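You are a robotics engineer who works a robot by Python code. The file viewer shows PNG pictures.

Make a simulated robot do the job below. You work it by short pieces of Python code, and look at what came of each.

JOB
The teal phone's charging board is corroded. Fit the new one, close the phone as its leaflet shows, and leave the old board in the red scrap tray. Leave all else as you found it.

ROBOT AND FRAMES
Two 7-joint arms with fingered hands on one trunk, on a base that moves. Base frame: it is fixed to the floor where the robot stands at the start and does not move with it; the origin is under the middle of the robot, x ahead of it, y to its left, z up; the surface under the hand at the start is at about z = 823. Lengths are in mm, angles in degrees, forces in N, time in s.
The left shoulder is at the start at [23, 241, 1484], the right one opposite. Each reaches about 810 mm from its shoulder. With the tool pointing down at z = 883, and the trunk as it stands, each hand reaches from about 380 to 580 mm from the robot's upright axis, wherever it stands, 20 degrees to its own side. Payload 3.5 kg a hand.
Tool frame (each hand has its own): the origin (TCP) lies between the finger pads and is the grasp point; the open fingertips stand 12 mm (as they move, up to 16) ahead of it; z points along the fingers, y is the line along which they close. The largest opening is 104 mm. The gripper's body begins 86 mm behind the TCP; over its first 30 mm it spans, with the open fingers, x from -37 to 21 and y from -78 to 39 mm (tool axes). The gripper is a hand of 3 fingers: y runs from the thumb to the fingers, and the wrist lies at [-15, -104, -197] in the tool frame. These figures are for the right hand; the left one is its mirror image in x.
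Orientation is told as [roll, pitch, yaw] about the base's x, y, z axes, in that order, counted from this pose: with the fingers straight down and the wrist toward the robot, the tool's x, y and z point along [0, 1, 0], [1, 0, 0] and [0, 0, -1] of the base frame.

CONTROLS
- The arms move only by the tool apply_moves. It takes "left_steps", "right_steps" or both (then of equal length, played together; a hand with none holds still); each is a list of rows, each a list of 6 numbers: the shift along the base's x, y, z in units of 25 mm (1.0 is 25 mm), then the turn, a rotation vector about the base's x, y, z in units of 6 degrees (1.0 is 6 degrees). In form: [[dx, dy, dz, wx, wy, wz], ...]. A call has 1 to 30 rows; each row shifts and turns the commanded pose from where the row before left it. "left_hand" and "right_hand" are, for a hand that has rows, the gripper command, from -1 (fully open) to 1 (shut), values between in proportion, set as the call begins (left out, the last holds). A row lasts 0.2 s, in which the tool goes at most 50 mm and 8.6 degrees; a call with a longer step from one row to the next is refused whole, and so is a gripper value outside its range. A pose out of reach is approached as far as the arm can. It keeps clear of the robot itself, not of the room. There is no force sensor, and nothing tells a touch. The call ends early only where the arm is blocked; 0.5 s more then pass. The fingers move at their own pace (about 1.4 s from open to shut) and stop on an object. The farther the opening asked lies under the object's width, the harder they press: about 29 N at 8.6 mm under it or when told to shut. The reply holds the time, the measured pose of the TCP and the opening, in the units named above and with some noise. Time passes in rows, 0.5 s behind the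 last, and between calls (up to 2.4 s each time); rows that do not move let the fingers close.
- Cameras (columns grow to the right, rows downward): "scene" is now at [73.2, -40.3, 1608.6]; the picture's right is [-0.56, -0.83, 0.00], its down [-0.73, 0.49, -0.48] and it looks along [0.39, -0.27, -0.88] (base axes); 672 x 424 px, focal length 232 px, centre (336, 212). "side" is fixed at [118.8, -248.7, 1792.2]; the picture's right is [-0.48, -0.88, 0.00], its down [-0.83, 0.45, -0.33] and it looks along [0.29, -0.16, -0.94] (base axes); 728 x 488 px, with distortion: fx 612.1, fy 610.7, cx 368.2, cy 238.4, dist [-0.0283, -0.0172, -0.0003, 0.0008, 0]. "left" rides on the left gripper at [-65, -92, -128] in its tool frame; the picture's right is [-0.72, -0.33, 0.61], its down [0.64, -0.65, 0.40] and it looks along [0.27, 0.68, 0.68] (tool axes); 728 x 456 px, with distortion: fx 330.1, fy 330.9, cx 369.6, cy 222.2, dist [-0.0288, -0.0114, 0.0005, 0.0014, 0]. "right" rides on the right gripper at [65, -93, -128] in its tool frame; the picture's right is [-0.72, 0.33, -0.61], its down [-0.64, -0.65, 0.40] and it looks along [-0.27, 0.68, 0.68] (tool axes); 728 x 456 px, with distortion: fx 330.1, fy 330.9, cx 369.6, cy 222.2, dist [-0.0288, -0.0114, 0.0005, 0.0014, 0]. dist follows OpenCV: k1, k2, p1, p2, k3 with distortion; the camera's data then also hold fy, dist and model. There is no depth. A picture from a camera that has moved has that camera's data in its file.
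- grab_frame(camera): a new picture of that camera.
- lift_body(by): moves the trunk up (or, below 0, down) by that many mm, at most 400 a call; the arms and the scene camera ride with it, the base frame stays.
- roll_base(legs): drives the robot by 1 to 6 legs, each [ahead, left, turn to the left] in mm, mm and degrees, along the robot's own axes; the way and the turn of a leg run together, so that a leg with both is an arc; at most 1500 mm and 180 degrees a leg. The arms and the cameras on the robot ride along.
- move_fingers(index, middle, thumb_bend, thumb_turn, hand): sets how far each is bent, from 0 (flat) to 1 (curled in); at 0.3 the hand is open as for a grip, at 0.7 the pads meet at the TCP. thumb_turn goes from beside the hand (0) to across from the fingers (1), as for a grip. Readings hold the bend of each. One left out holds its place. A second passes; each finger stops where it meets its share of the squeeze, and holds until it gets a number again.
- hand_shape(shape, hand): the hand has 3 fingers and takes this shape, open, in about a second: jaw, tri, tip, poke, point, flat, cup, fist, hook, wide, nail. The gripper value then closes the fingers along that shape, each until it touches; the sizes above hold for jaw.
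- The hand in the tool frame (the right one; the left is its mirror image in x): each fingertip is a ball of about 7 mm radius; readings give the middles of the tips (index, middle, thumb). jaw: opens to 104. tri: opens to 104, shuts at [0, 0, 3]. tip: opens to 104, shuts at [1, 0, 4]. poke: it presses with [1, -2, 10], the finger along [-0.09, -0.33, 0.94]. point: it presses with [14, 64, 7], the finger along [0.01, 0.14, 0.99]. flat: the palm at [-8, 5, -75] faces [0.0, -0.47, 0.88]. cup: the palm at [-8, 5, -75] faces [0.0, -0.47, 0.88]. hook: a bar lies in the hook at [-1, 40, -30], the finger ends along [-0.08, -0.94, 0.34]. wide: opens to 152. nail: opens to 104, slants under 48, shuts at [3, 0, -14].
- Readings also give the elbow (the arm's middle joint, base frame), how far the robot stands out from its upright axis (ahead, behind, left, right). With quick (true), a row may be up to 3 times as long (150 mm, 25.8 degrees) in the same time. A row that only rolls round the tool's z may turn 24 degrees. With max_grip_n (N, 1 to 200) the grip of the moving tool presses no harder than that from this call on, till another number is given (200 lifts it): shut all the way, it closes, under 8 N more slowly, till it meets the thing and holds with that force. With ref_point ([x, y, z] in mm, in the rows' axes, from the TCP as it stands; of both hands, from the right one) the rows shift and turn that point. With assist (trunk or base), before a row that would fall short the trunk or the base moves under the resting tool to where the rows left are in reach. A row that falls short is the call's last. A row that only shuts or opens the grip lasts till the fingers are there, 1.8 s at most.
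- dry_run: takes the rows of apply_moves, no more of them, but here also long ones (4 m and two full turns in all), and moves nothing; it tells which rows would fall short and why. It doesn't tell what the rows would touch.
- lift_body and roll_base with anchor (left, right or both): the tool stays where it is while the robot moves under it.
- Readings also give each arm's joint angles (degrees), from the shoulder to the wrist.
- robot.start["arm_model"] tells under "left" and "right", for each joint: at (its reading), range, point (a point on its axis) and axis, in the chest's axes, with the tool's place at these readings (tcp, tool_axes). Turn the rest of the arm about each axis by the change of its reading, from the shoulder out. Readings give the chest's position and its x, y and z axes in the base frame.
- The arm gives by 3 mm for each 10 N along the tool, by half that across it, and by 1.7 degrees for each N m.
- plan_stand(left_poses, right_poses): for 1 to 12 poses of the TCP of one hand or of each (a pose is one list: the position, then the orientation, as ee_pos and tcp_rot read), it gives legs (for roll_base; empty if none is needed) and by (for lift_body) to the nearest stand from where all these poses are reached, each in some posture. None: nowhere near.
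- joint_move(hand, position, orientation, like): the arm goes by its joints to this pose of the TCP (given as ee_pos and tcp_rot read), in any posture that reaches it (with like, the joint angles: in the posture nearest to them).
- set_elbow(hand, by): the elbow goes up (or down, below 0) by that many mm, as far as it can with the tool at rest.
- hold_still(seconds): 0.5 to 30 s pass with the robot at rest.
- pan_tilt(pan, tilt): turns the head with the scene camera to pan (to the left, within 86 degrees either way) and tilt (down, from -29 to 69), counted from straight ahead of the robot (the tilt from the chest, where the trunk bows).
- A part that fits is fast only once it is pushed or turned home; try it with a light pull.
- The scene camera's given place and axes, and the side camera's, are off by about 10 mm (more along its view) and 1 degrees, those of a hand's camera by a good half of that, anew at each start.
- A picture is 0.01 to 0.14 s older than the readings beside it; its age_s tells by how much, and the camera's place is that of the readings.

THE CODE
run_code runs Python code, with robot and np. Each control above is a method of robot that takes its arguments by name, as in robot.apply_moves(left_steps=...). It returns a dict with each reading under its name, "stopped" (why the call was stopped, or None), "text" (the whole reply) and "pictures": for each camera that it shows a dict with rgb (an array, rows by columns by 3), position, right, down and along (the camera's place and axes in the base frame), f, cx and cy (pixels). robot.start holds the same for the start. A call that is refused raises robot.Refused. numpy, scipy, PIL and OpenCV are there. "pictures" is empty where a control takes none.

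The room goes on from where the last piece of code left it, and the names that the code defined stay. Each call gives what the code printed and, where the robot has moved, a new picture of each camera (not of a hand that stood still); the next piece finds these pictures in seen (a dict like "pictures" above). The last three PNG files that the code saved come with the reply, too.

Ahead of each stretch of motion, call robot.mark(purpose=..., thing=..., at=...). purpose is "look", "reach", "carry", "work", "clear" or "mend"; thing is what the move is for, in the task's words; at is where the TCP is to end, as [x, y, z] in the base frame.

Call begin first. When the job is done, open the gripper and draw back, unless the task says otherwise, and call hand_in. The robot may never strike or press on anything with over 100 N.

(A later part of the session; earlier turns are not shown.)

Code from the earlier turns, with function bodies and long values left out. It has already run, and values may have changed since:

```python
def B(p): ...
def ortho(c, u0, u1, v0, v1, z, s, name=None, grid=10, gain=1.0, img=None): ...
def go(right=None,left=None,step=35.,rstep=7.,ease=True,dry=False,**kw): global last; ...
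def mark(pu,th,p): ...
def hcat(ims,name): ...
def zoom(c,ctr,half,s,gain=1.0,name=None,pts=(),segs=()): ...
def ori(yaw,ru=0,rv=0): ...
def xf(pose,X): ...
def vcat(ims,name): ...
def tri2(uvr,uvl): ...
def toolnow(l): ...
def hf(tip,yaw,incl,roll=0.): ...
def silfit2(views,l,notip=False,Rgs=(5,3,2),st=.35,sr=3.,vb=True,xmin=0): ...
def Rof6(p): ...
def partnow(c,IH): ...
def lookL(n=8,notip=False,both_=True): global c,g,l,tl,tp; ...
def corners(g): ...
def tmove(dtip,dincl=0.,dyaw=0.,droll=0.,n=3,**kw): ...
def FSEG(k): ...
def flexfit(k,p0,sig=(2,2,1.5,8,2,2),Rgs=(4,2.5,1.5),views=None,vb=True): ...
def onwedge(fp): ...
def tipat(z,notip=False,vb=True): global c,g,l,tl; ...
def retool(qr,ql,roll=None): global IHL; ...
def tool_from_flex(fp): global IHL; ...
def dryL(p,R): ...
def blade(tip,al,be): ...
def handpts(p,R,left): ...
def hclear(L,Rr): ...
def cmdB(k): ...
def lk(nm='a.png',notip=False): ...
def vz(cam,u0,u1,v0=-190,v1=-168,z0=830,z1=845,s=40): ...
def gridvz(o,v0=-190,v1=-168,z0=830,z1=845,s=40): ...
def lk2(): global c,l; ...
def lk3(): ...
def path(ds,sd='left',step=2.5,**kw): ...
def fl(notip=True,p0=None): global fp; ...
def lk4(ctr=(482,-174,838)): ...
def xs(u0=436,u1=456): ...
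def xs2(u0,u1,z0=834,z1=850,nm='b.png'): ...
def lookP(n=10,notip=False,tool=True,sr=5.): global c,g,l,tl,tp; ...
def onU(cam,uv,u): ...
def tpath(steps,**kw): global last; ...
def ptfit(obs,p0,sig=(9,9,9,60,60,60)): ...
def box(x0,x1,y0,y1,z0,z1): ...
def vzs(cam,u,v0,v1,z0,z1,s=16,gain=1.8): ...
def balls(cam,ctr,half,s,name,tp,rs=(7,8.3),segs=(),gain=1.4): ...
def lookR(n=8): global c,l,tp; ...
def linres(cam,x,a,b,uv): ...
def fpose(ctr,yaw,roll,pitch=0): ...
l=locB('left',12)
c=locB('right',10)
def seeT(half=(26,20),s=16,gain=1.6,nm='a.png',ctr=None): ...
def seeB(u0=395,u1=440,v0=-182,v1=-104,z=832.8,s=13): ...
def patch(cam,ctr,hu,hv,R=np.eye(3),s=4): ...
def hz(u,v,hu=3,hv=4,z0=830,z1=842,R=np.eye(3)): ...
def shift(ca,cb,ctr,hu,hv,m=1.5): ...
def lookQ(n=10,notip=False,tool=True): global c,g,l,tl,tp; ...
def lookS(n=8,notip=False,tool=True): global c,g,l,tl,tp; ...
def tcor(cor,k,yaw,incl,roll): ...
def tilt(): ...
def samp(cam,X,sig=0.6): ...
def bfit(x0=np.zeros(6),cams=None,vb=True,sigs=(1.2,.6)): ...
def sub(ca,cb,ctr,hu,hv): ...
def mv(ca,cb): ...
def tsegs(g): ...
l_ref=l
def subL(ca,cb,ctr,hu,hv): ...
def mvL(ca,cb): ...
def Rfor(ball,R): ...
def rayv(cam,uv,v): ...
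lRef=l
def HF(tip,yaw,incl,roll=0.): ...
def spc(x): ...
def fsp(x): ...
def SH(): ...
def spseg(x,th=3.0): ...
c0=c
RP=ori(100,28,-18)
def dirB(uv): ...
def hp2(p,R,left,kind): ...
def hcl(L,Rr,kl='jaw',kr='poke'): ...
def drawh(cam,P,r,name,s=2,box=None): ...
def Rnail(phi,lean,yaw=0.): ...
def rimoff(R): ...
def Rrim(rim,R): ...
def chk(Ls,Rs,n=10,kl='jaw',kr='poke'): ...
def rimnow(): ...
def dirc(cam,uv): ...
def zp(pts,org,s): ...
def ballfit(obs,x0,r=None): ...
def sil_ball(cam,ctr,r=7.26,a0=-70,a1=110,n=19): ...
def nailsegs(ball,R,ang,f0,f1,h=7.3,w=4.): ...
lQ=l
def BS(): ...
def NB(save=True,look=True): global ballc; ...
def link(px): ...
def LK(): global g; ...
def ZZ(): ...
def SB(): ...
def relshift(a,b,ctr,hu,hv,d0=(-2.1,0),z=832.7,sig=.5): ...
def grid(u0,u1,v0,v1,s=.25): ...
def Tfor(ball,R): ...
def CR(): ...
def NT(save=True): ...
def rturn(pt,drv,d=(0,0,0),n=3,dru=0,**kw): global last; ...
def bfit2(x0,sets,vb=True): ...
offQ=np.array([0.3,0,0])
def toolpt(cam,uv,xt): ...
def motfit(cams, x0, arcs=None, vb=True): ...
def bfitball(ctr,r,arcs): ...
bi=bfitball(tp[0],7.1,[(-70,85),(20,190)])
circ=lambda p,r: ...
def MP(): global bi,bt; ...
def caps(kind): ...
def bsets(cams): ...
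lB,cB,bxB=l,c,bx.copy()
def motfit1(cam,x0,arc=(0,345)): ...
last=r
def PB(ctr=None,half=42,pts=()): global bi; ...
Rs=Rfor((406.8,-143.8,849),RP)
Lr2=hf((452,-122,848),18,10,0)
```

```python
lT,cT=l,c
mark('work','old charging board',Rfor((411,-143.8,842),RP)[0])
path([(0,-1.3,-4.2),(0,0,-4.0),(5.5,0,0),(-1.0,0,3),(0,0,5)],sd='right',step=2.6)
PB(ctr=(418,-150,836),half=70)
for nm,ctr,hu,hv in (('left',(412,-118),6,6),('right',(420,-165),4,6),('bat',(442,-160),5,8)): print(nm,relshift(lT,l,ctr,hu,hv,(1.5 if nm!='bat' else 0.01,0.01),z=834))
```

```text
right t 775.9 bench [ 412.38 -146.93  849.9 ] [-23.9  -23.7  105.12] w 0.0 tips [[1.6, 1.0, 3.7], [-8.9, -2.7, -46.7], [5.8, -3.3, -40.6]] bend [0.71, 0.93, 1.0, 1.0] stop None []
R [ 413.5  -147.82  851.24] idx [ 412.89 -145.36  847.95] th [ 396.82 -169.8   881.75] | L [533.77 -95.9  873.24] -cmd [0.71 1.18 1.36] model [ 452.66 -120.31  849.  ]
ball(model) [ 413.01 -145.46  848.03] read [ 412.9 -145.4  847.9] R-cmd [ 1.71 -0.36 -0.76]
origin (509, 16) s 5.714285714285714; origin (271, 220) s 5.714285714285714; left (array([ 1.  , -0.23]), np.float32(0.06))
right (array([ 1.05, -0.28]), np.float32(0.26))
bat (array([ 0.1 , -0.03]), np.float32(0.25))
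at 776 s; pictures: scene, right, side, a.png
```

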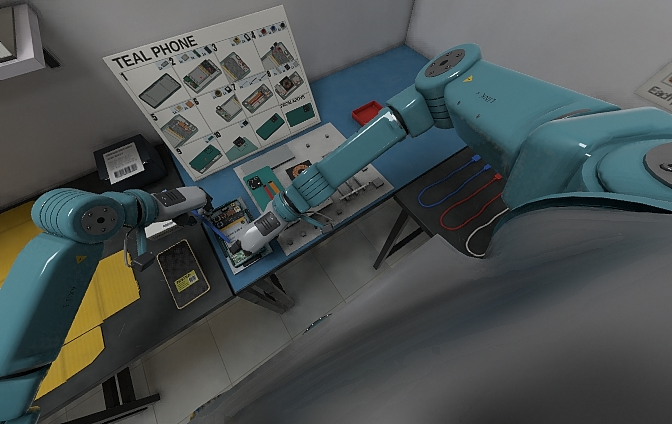

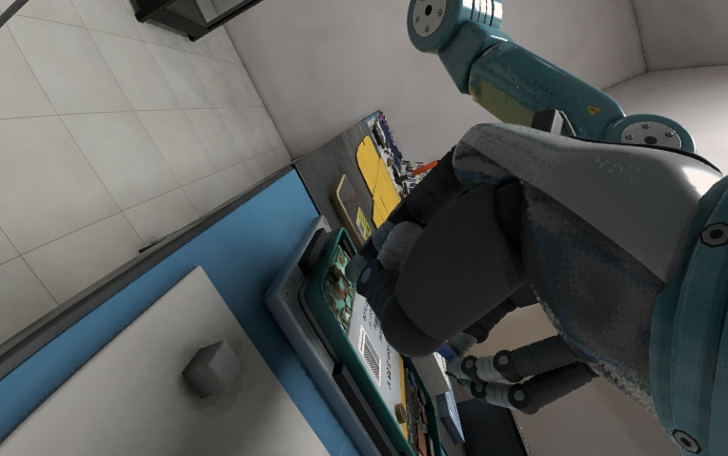

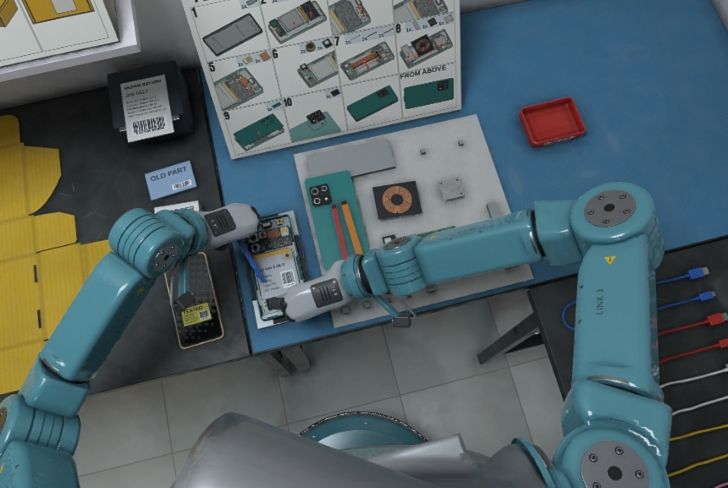

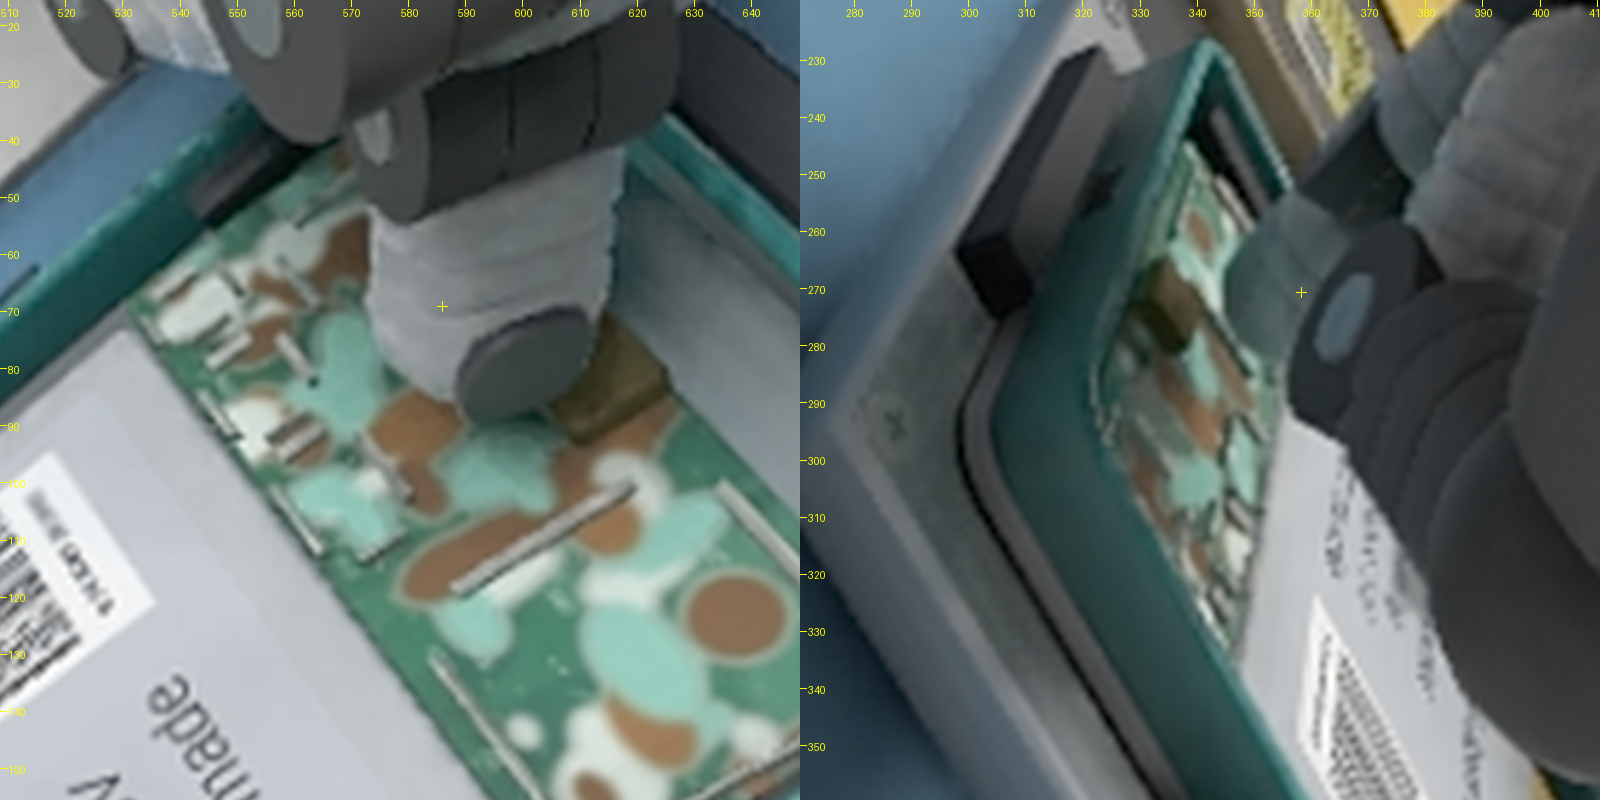

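```python
vcat([ortho(k,412,436,-186,-102,834.8,18,None,0,1.6) for k in (lB,lT,l)],'a.png')
print(B(l['position']),B(lB['position']))
vcat([ortho(k,412,436,-186,-102,833.8,18,None,10,1.6) for k in (l_ref,lRef,c0)],'b.png'); print(B(l_ref['position']),B(lRef['position']),B(c0['position']))
```

```text
[421.82 -42.57 977.71] [381.34 -37.83 969.86]
[405.52 -56.69 957.53] [443.71 -41.61 956.08] [348.01 -92.67 961.34]
at 776 s; pictures: a.png, b.png
```

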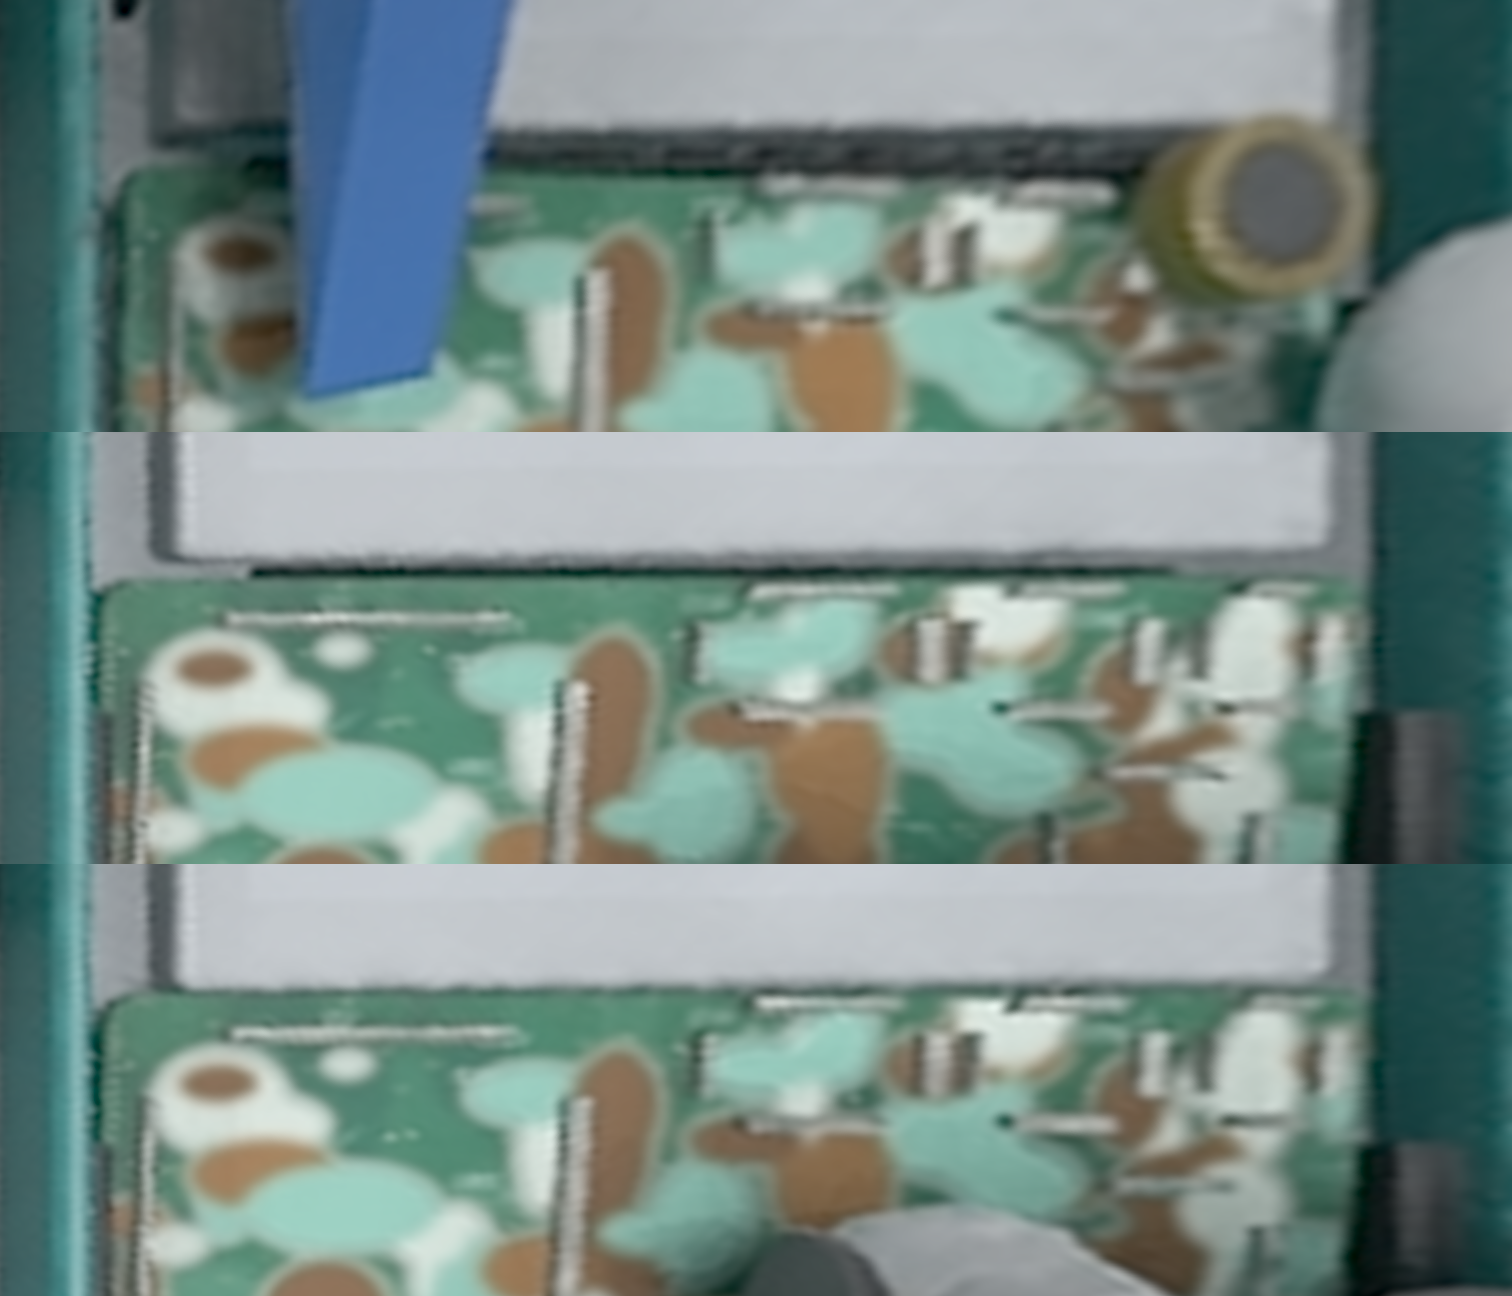

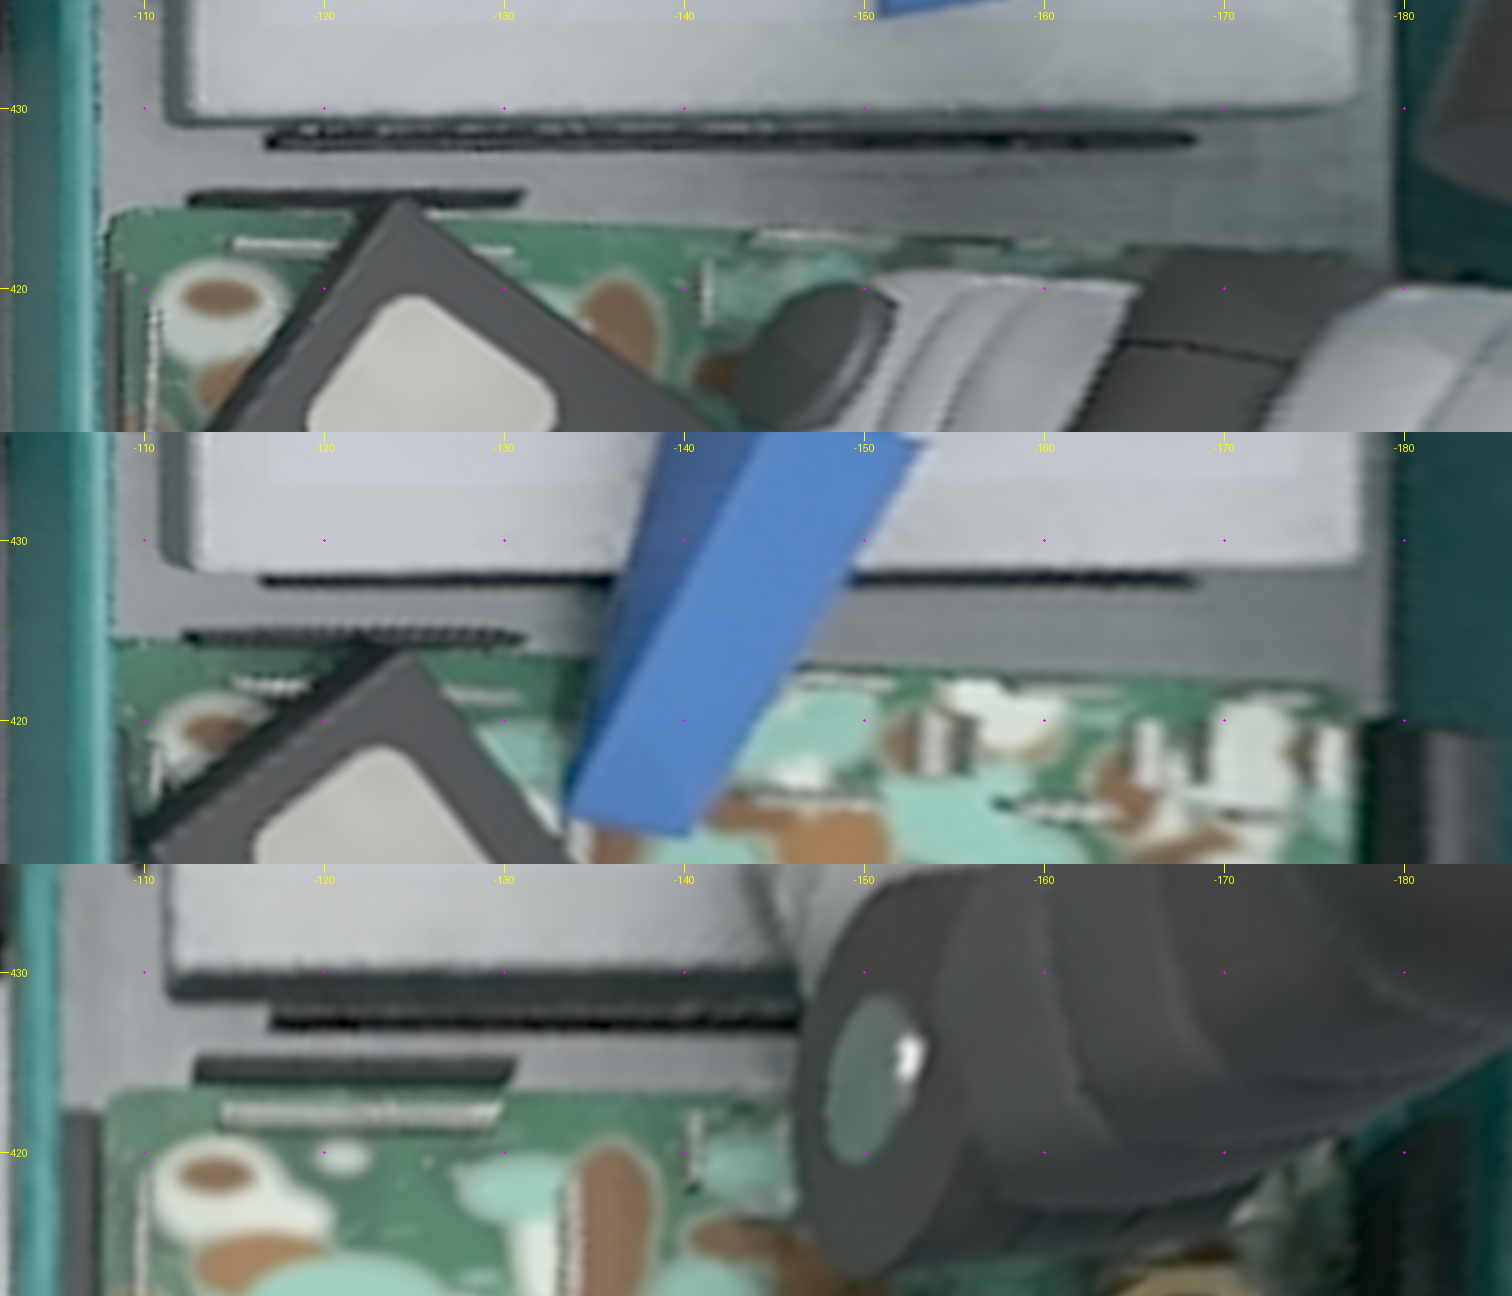

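```python
RQ=ori(100,22,-18)
Rc=Rfor((423.8,-173.8,847.5),RQ)
Lr3=hf((437,-135,840),15,9,0)
print(hcl(Lr3,Rc),Lr3[0])
mark('work','old charging board',Rfor((424.3,-173.3,841),RQ)[0])
go(right=[Rc],left=[Lr3],step=9,rstep=3)
PB(ctr=(424,-160,836),half=56)
g=silfit2([c,l],l,st=1.5,sr=6.,Rgs=(9,6,4,3,2),sro=8.)
bi=bfitball(bi,7.1,[(0,200),(100,250)])
```

```text
(61, array([ 502., -149.,  924.]), array([ 422., -161.,  899.])) [ 519.65 -114.26  862.4 ]
right t 777.3 bench [ 425.59 -174.16  848.7 ] [-22.4  -18.2  103.32] w 0.0 tips [[1.6, 1.0, 3.7], [-8.9, -2.7, -46.7], [5.8, -3.3, -40.6]] bend [0.71, 0.93, 1.0, 1.0] stop None []
left t 777.3 bench [ 520.29 -114.56  862.2 ] [ 12.8    1.7  -76.68] w 3.9 tips [[-4.7, 5.8, 3.8], [12.0, 6.9, 4.1], [0.7, -11.0, 2.6]] bend [0.69, 0.7, 0.67, 1.0] stop None []
R [ 425.17 -174.87  850.07] idx [ 424.6  -172.73  846.56] th [ 408.11 -193.5   882.55] | L [ 519.63 -114.19  862.23] -cmd [-0.02  0.07 -0.17] model [ 436.98 -134.57  839.49]
ball(model) [ 424.72 -172.83  846.65] read [ 424.6 -172.7  846.6] R-cmd [ 0.9   0.96 -0.85]
origin (470, 62) s 7.142857142857143; origin (289, 208) s 7.142857142857143; sil n [56] med 0.22 x [-0.99 -0.33  1.62 -6.98  1.24  0.28] tool tip [ 437.98 -133.87  839.24] yaw 15.0 incl 10.5 roll -7.1
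[ 423.99 -172.55  845.13] 0.5
at 777 s; pictures: scene, right, left, side, a.png
```

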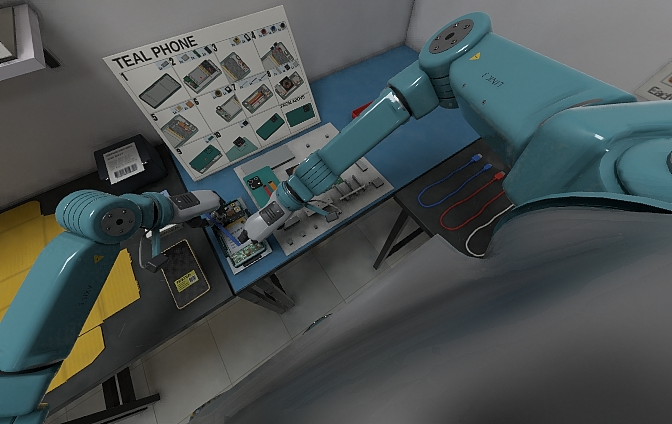

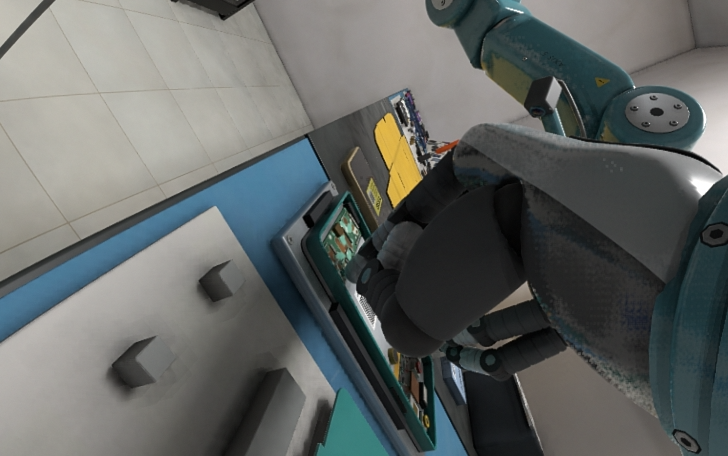

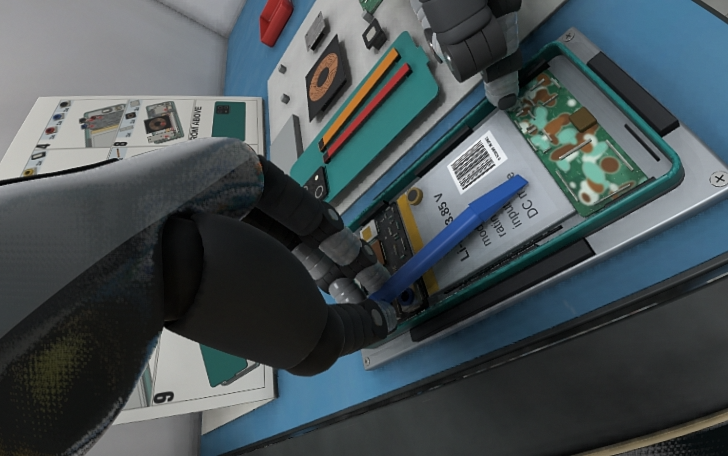

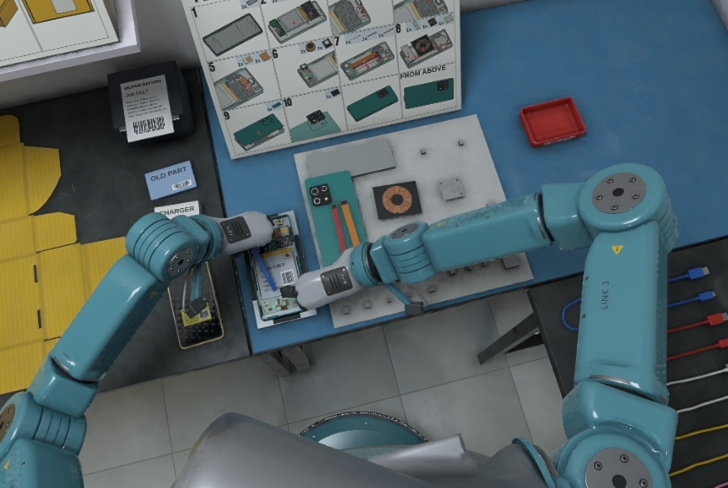

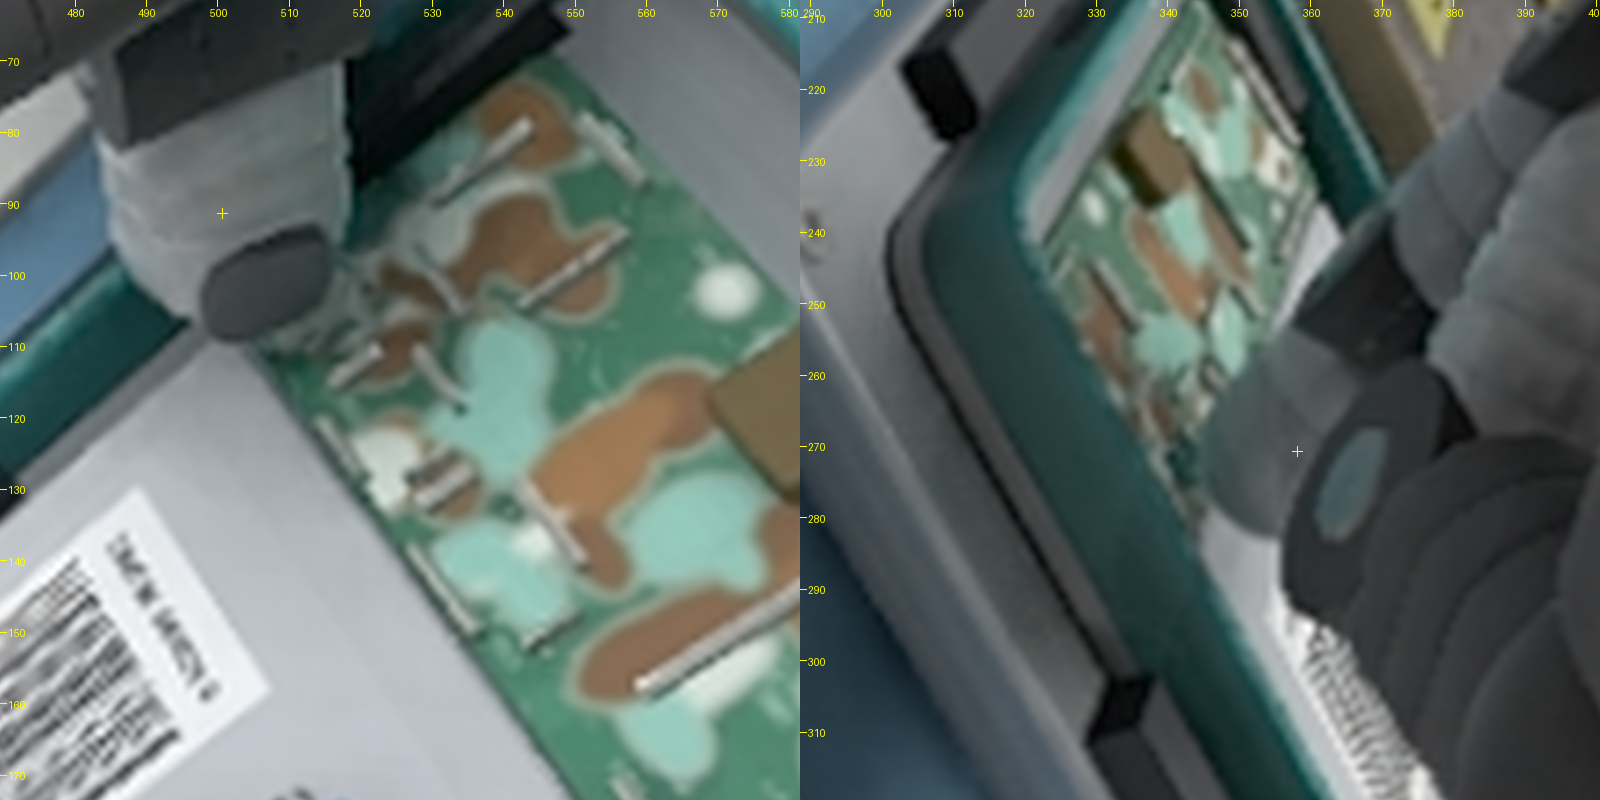

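```python
path([(-0.2,-0.4,-4.0)],sd='right',step=2.1)
rturn((424.3,-173.1,842.4),0,(0,-1.0,-2.6),n=4,dru=6)
PB(ctr=(418,-145,838),half=80)
```

```text
right t 777.9 bench [ 423.71 -175.28  845.1 ] [-22.3  -18.2  103.32] w 0.0 tips [[1.6, 1.0, 3.7], [-8.9, -2.7, -46.7], [5.8, -3.3, -40.6]] bend [0.71, 0.93, 1.0, 1.0] stop None []
right t 779.0 bench [ 423.95 -176.56  842.7 ] [-23.7  -24.1  104.02] w 0.0 tips [[1.6, 1.0, 3.7], [-8.9, -2.7, -46.7], [5.8, -3.3, -40.6]] bend [0.71, 0.93, 1.0, 1.0] stop None []
R [ 423.43 -176.81  844.03] idx [ 422.83 -174.32  840.76] th [ 406.6  -198.75  874.5 ] | L [ 519.75 -114.23  862.38] -cmd [ 0.1   0.03 -0.02] model [ 437.12 -134.69  839.68]
ball(model) [ 422.96 -174.43  840.84] read [ 422.8 -174.3  840.8] R-cmd [-0.64  1.21 -0.07]
origin (475, 49) s 5.0; origin (274, 163) s 5.0;
at 779 s; pictures: scene, right, side, a.png
```

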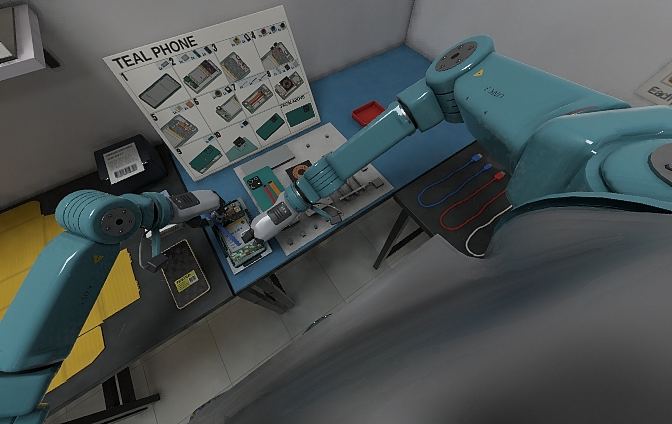

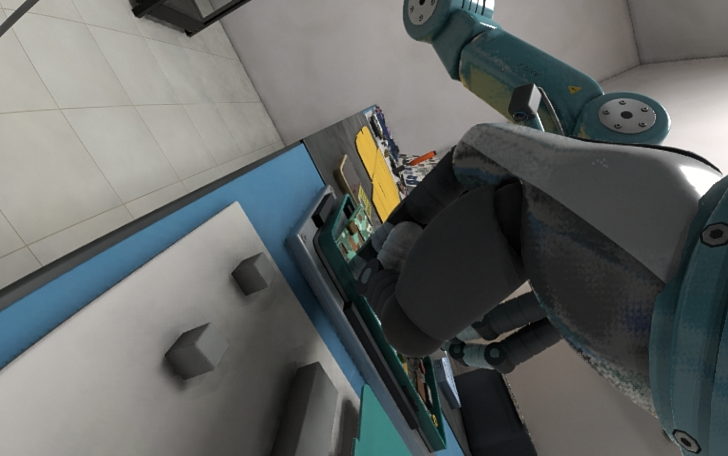

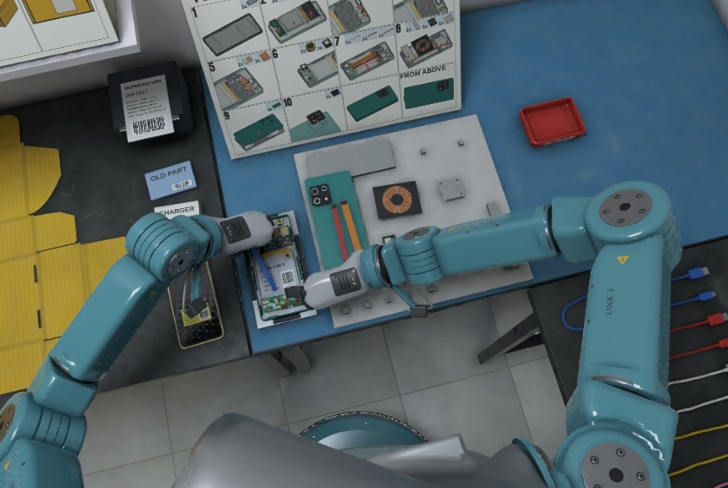

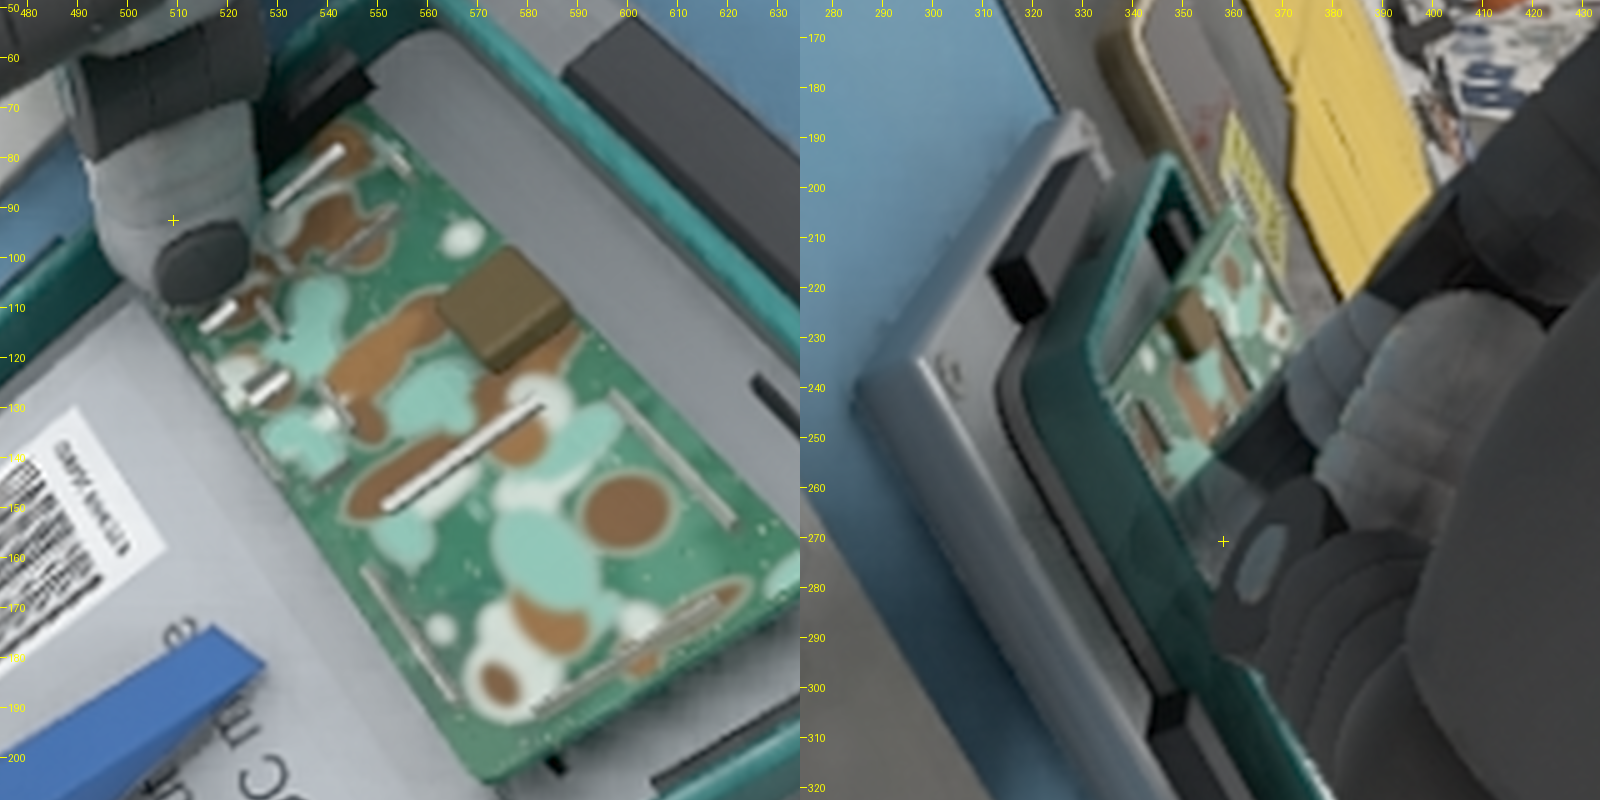

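```python
print('disk',tri2((359.5,217),(599.5,150.7)),'dot',tri2((343,234),(567,96)))
setsL=[(lQ,l,R_,offQ) for R_ in (grid(403,409.5,-134,-112.5),grid(409.5,420,-117,-112.5),grid(400.5,405.5,-157,-150),grid(408,413,-146,-136.5))]+[(lQ,c,R_,offQ) for R_ in (grid(403.5,412,-126,-114),grid(400.5,405.5,-157,-150),grid(408,413,-146,-136.5))]
bx=bfit2([5.2,0,6,0,10,0],setsL)
P=fpose(np.array([411.5,-143.3,832.7])+bx[:3],*bx[3:])
print('far edge bottom',xf(P,[(12,y,-1) for y in (-7,0,5,10,15,20)]).round(1).tolist())
bseg=lambda P:[(a,b) for q in [xf(P,[(-12,35,0),(12,35,0),(12,-35,0),(-12,-35,0),(-12,35,0)])] for a,b in zip(q[:-1],q[1:])]
hcat([zoom(l,(418,-143,838),(90,90),4.4,gain=1.5,segs=bseg(P)),zoom(c,(418,-143,838),(50,50),8,gain=1.5,segs=bseg(P))],'a.png')
```

```text
disk (array([ 410.89, -122.5 ,  843.44]), [0.17, 0.17]) dot (array([ 406.93, -154.95,  837.17]), [0.14, 0.14])
board d [ 5.79 -1.12  6.4 ] yaw,roll,pitch [ 0.8 11.3  0.6] rms 0.46
top corners NL,FL,FR,NR [[404.9, -110.3, 846.1], [428.9, -109.9, 845.8], [429.7, -178.6, 832.1], [405.7, -178.9, 832.4]]
far edge bottom [[429.4, -150.9, 836.6], [429.3, -144.1, 838.0], [429.2, -139.2, 839.0], [429.2, -134.2, 840.0], [429.1, -129.3, 840.9], [429.0, -124.4, 841.9]]
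origin (467, 42) s 4.4; origin (304, 191) s 8;
at 779 s; pictures: a.png
```

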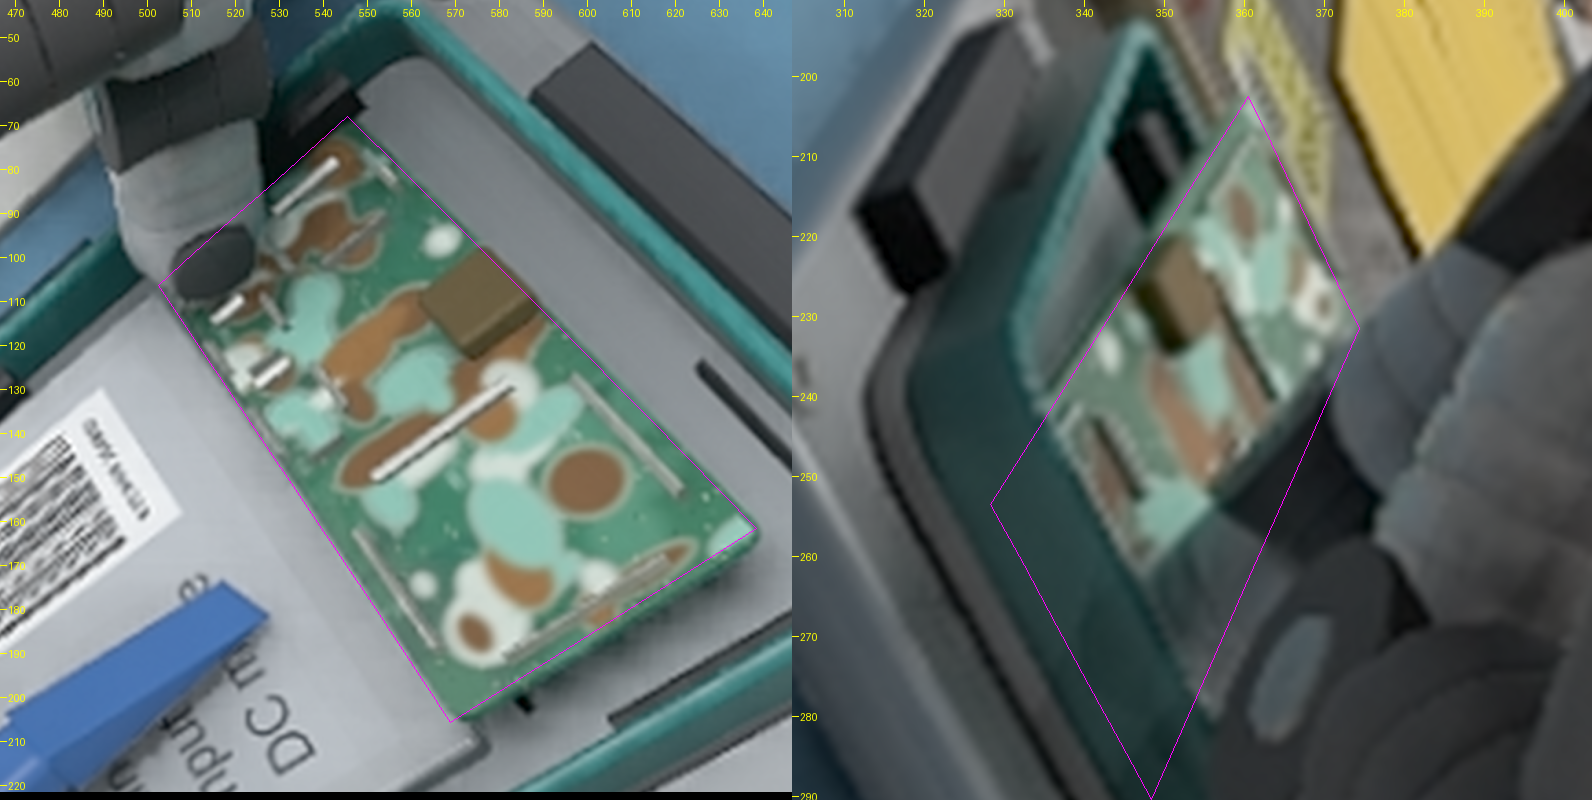

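```python
path([(-3.5,0,-2.6),(-12.3,0,-1.9)],sd='left',step=3)
lookS(tool=False); print(toolnow(l)[:3])
hcat([zoom(l,(420,-140,838),(70,70),5.7,gain=1.5,segs=tsegs(toolnow(l))),zoom(c,(418,-143,838),(50,50),8,gain=1.5,segs=tsegs(toolnow(l)))],'a.png')
```

```text
left t 780.8 bench [ 503.78 -114.69  856.4 ] [ 12.8    1.6  -76.68] w 3.9 tips [[-4.7, 5.8, 3.8], [12.0, 6.9, 4.1], [0.7, -11.0, 2.6]] bend [0.69, 0.7, 0.67, 1.0] stop None []
R [ 423.49 -176.79  844.  ] idx [ 422.9  -174.3   840.73] th [ 406.67 -198.71  874.48] | L [ 504.3  -114.38  857.29] -cmd [ 0.46 -0.12 -0.61] model [ 421.65 -134.9   834.7 ]
[ 421.65 -134.9   834.7 ]
origin (448, 91) s 5.7; origin (304, 191) s 8;
at 781 s; pictures: scene, left, side, a.png
```

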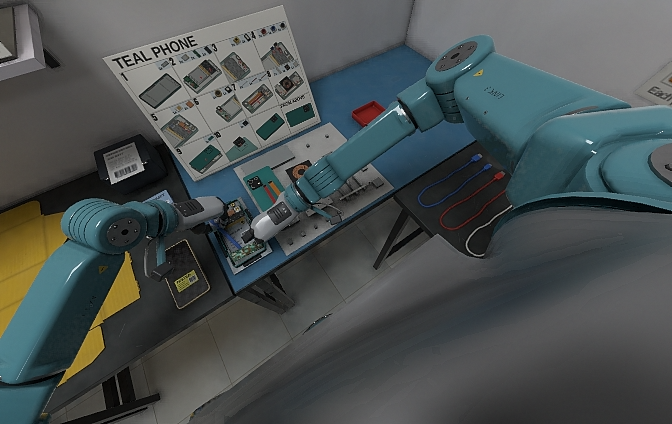

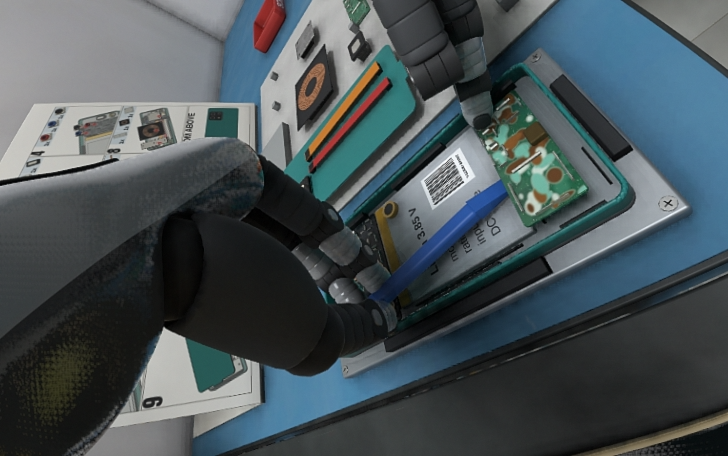

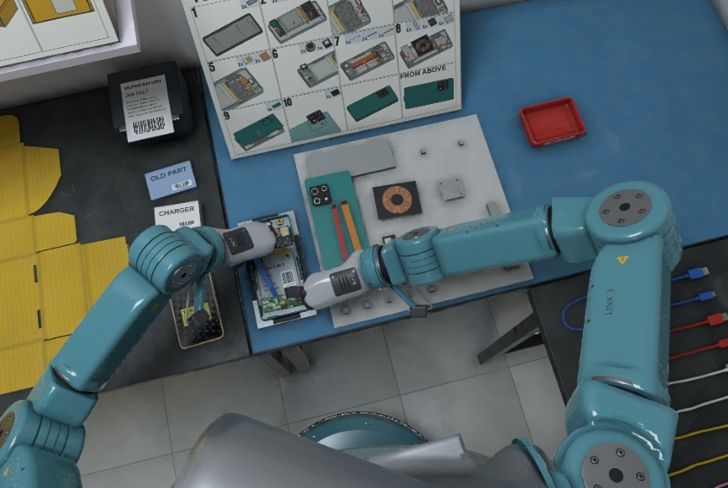

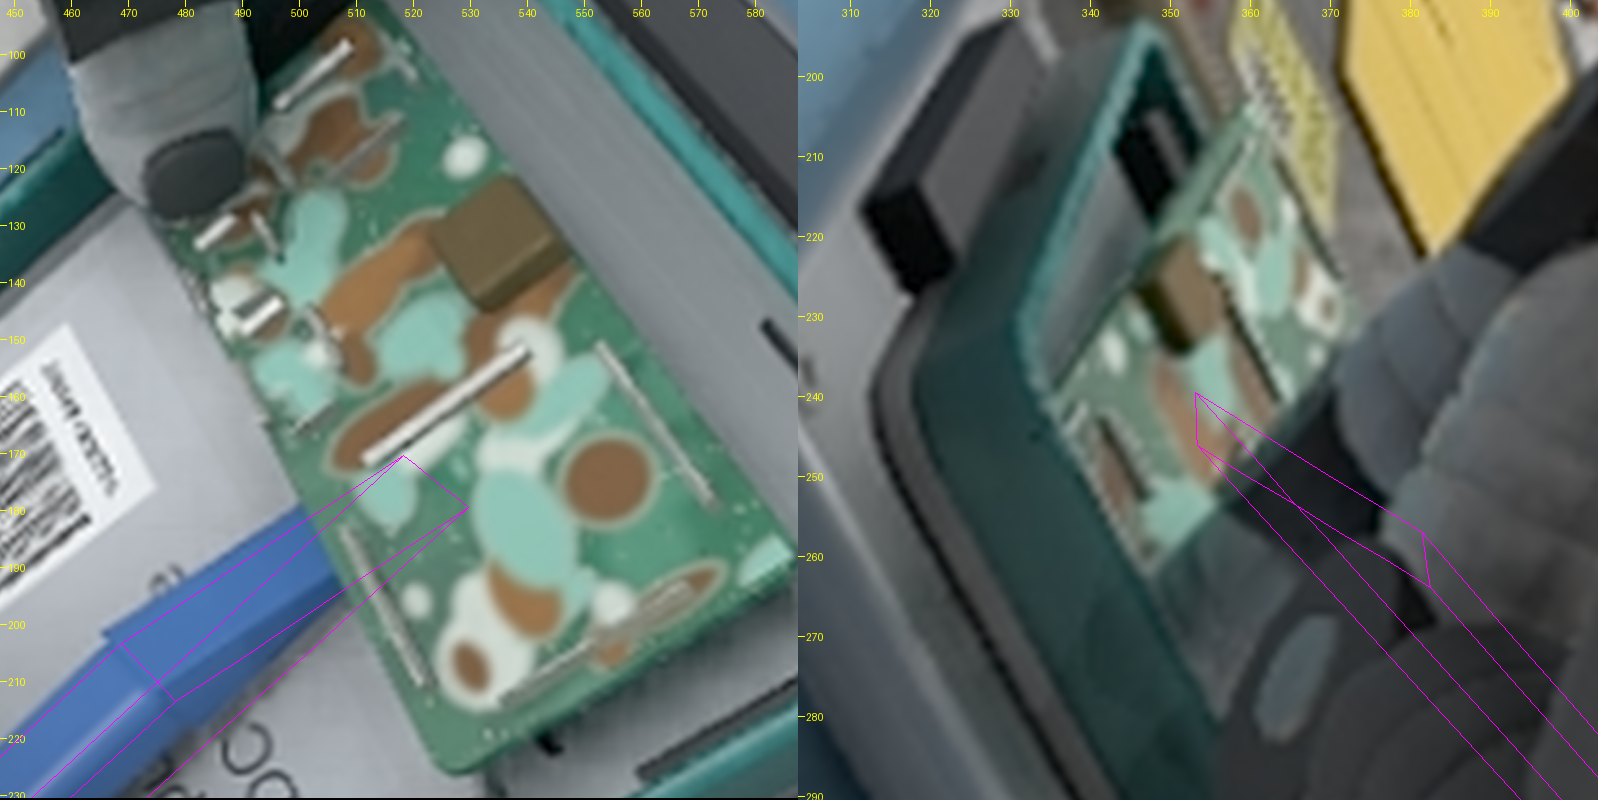

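```python
path([(-0.8,0.8,3),(-1,1,8),(-14.5,28,2.5)],sd='right',step=3.5)
PB(ctr=(418,-145,838),half=80)
setsL=[(lQ,l,R_,offQ) for R_ in (grid(403,409.5,-130,-112.5),grid(409.5,420,-117,-112.5))]+[(lQ,c,R_,offQ) for R_ in (grid(403.5,412,-126,-114),)]
bx=bfit2([5,-0.5,3.8,0,0,-17],setsL)
```

```text
right t 783.7 bench [ 408.49 -146.3   855.5 ] [-23.6  -24.   104.02] w 0.0 tips [[2.7, 0.3, 2.7], [-8.9, -2.7, -46.7], [5.8, -3.3, -40.6]] bend [0.71, 0.93, 1.0, 1.0] stop None []
R [ 408.02 -147.    856.8 ] idx [ 406.26 -145.66  853.67] th [ 391.19 -168.9   887.29] | L [ 504.63 -114.49  857.33] -cmd [ 0.78 -0.24 -0.58] model [ 421.98 -135.    834.72]
ball(model) [ 407.55 -144.62  853.6 ] read [ 406.3 -145.7  853.7] R-cmd [ 0.26  1.22 -0.8 ]
origin (438, 69) s 5.0; origin (261, 216) s 5.0; board d [ 2.97 -0.42  3.7 ] yaw,roll,pitch [  3.1  -0.6 -16.8] rms 0.42
top corners NL,FL,FR,NR [[401.2, -109.4, 832.6], [424.2, -108.2, 839.5], [427.7, -178.1, 840.2], [404.8, -179.3, 833.3]]
at 784 s; pictures: scene, right, side, a.png
```

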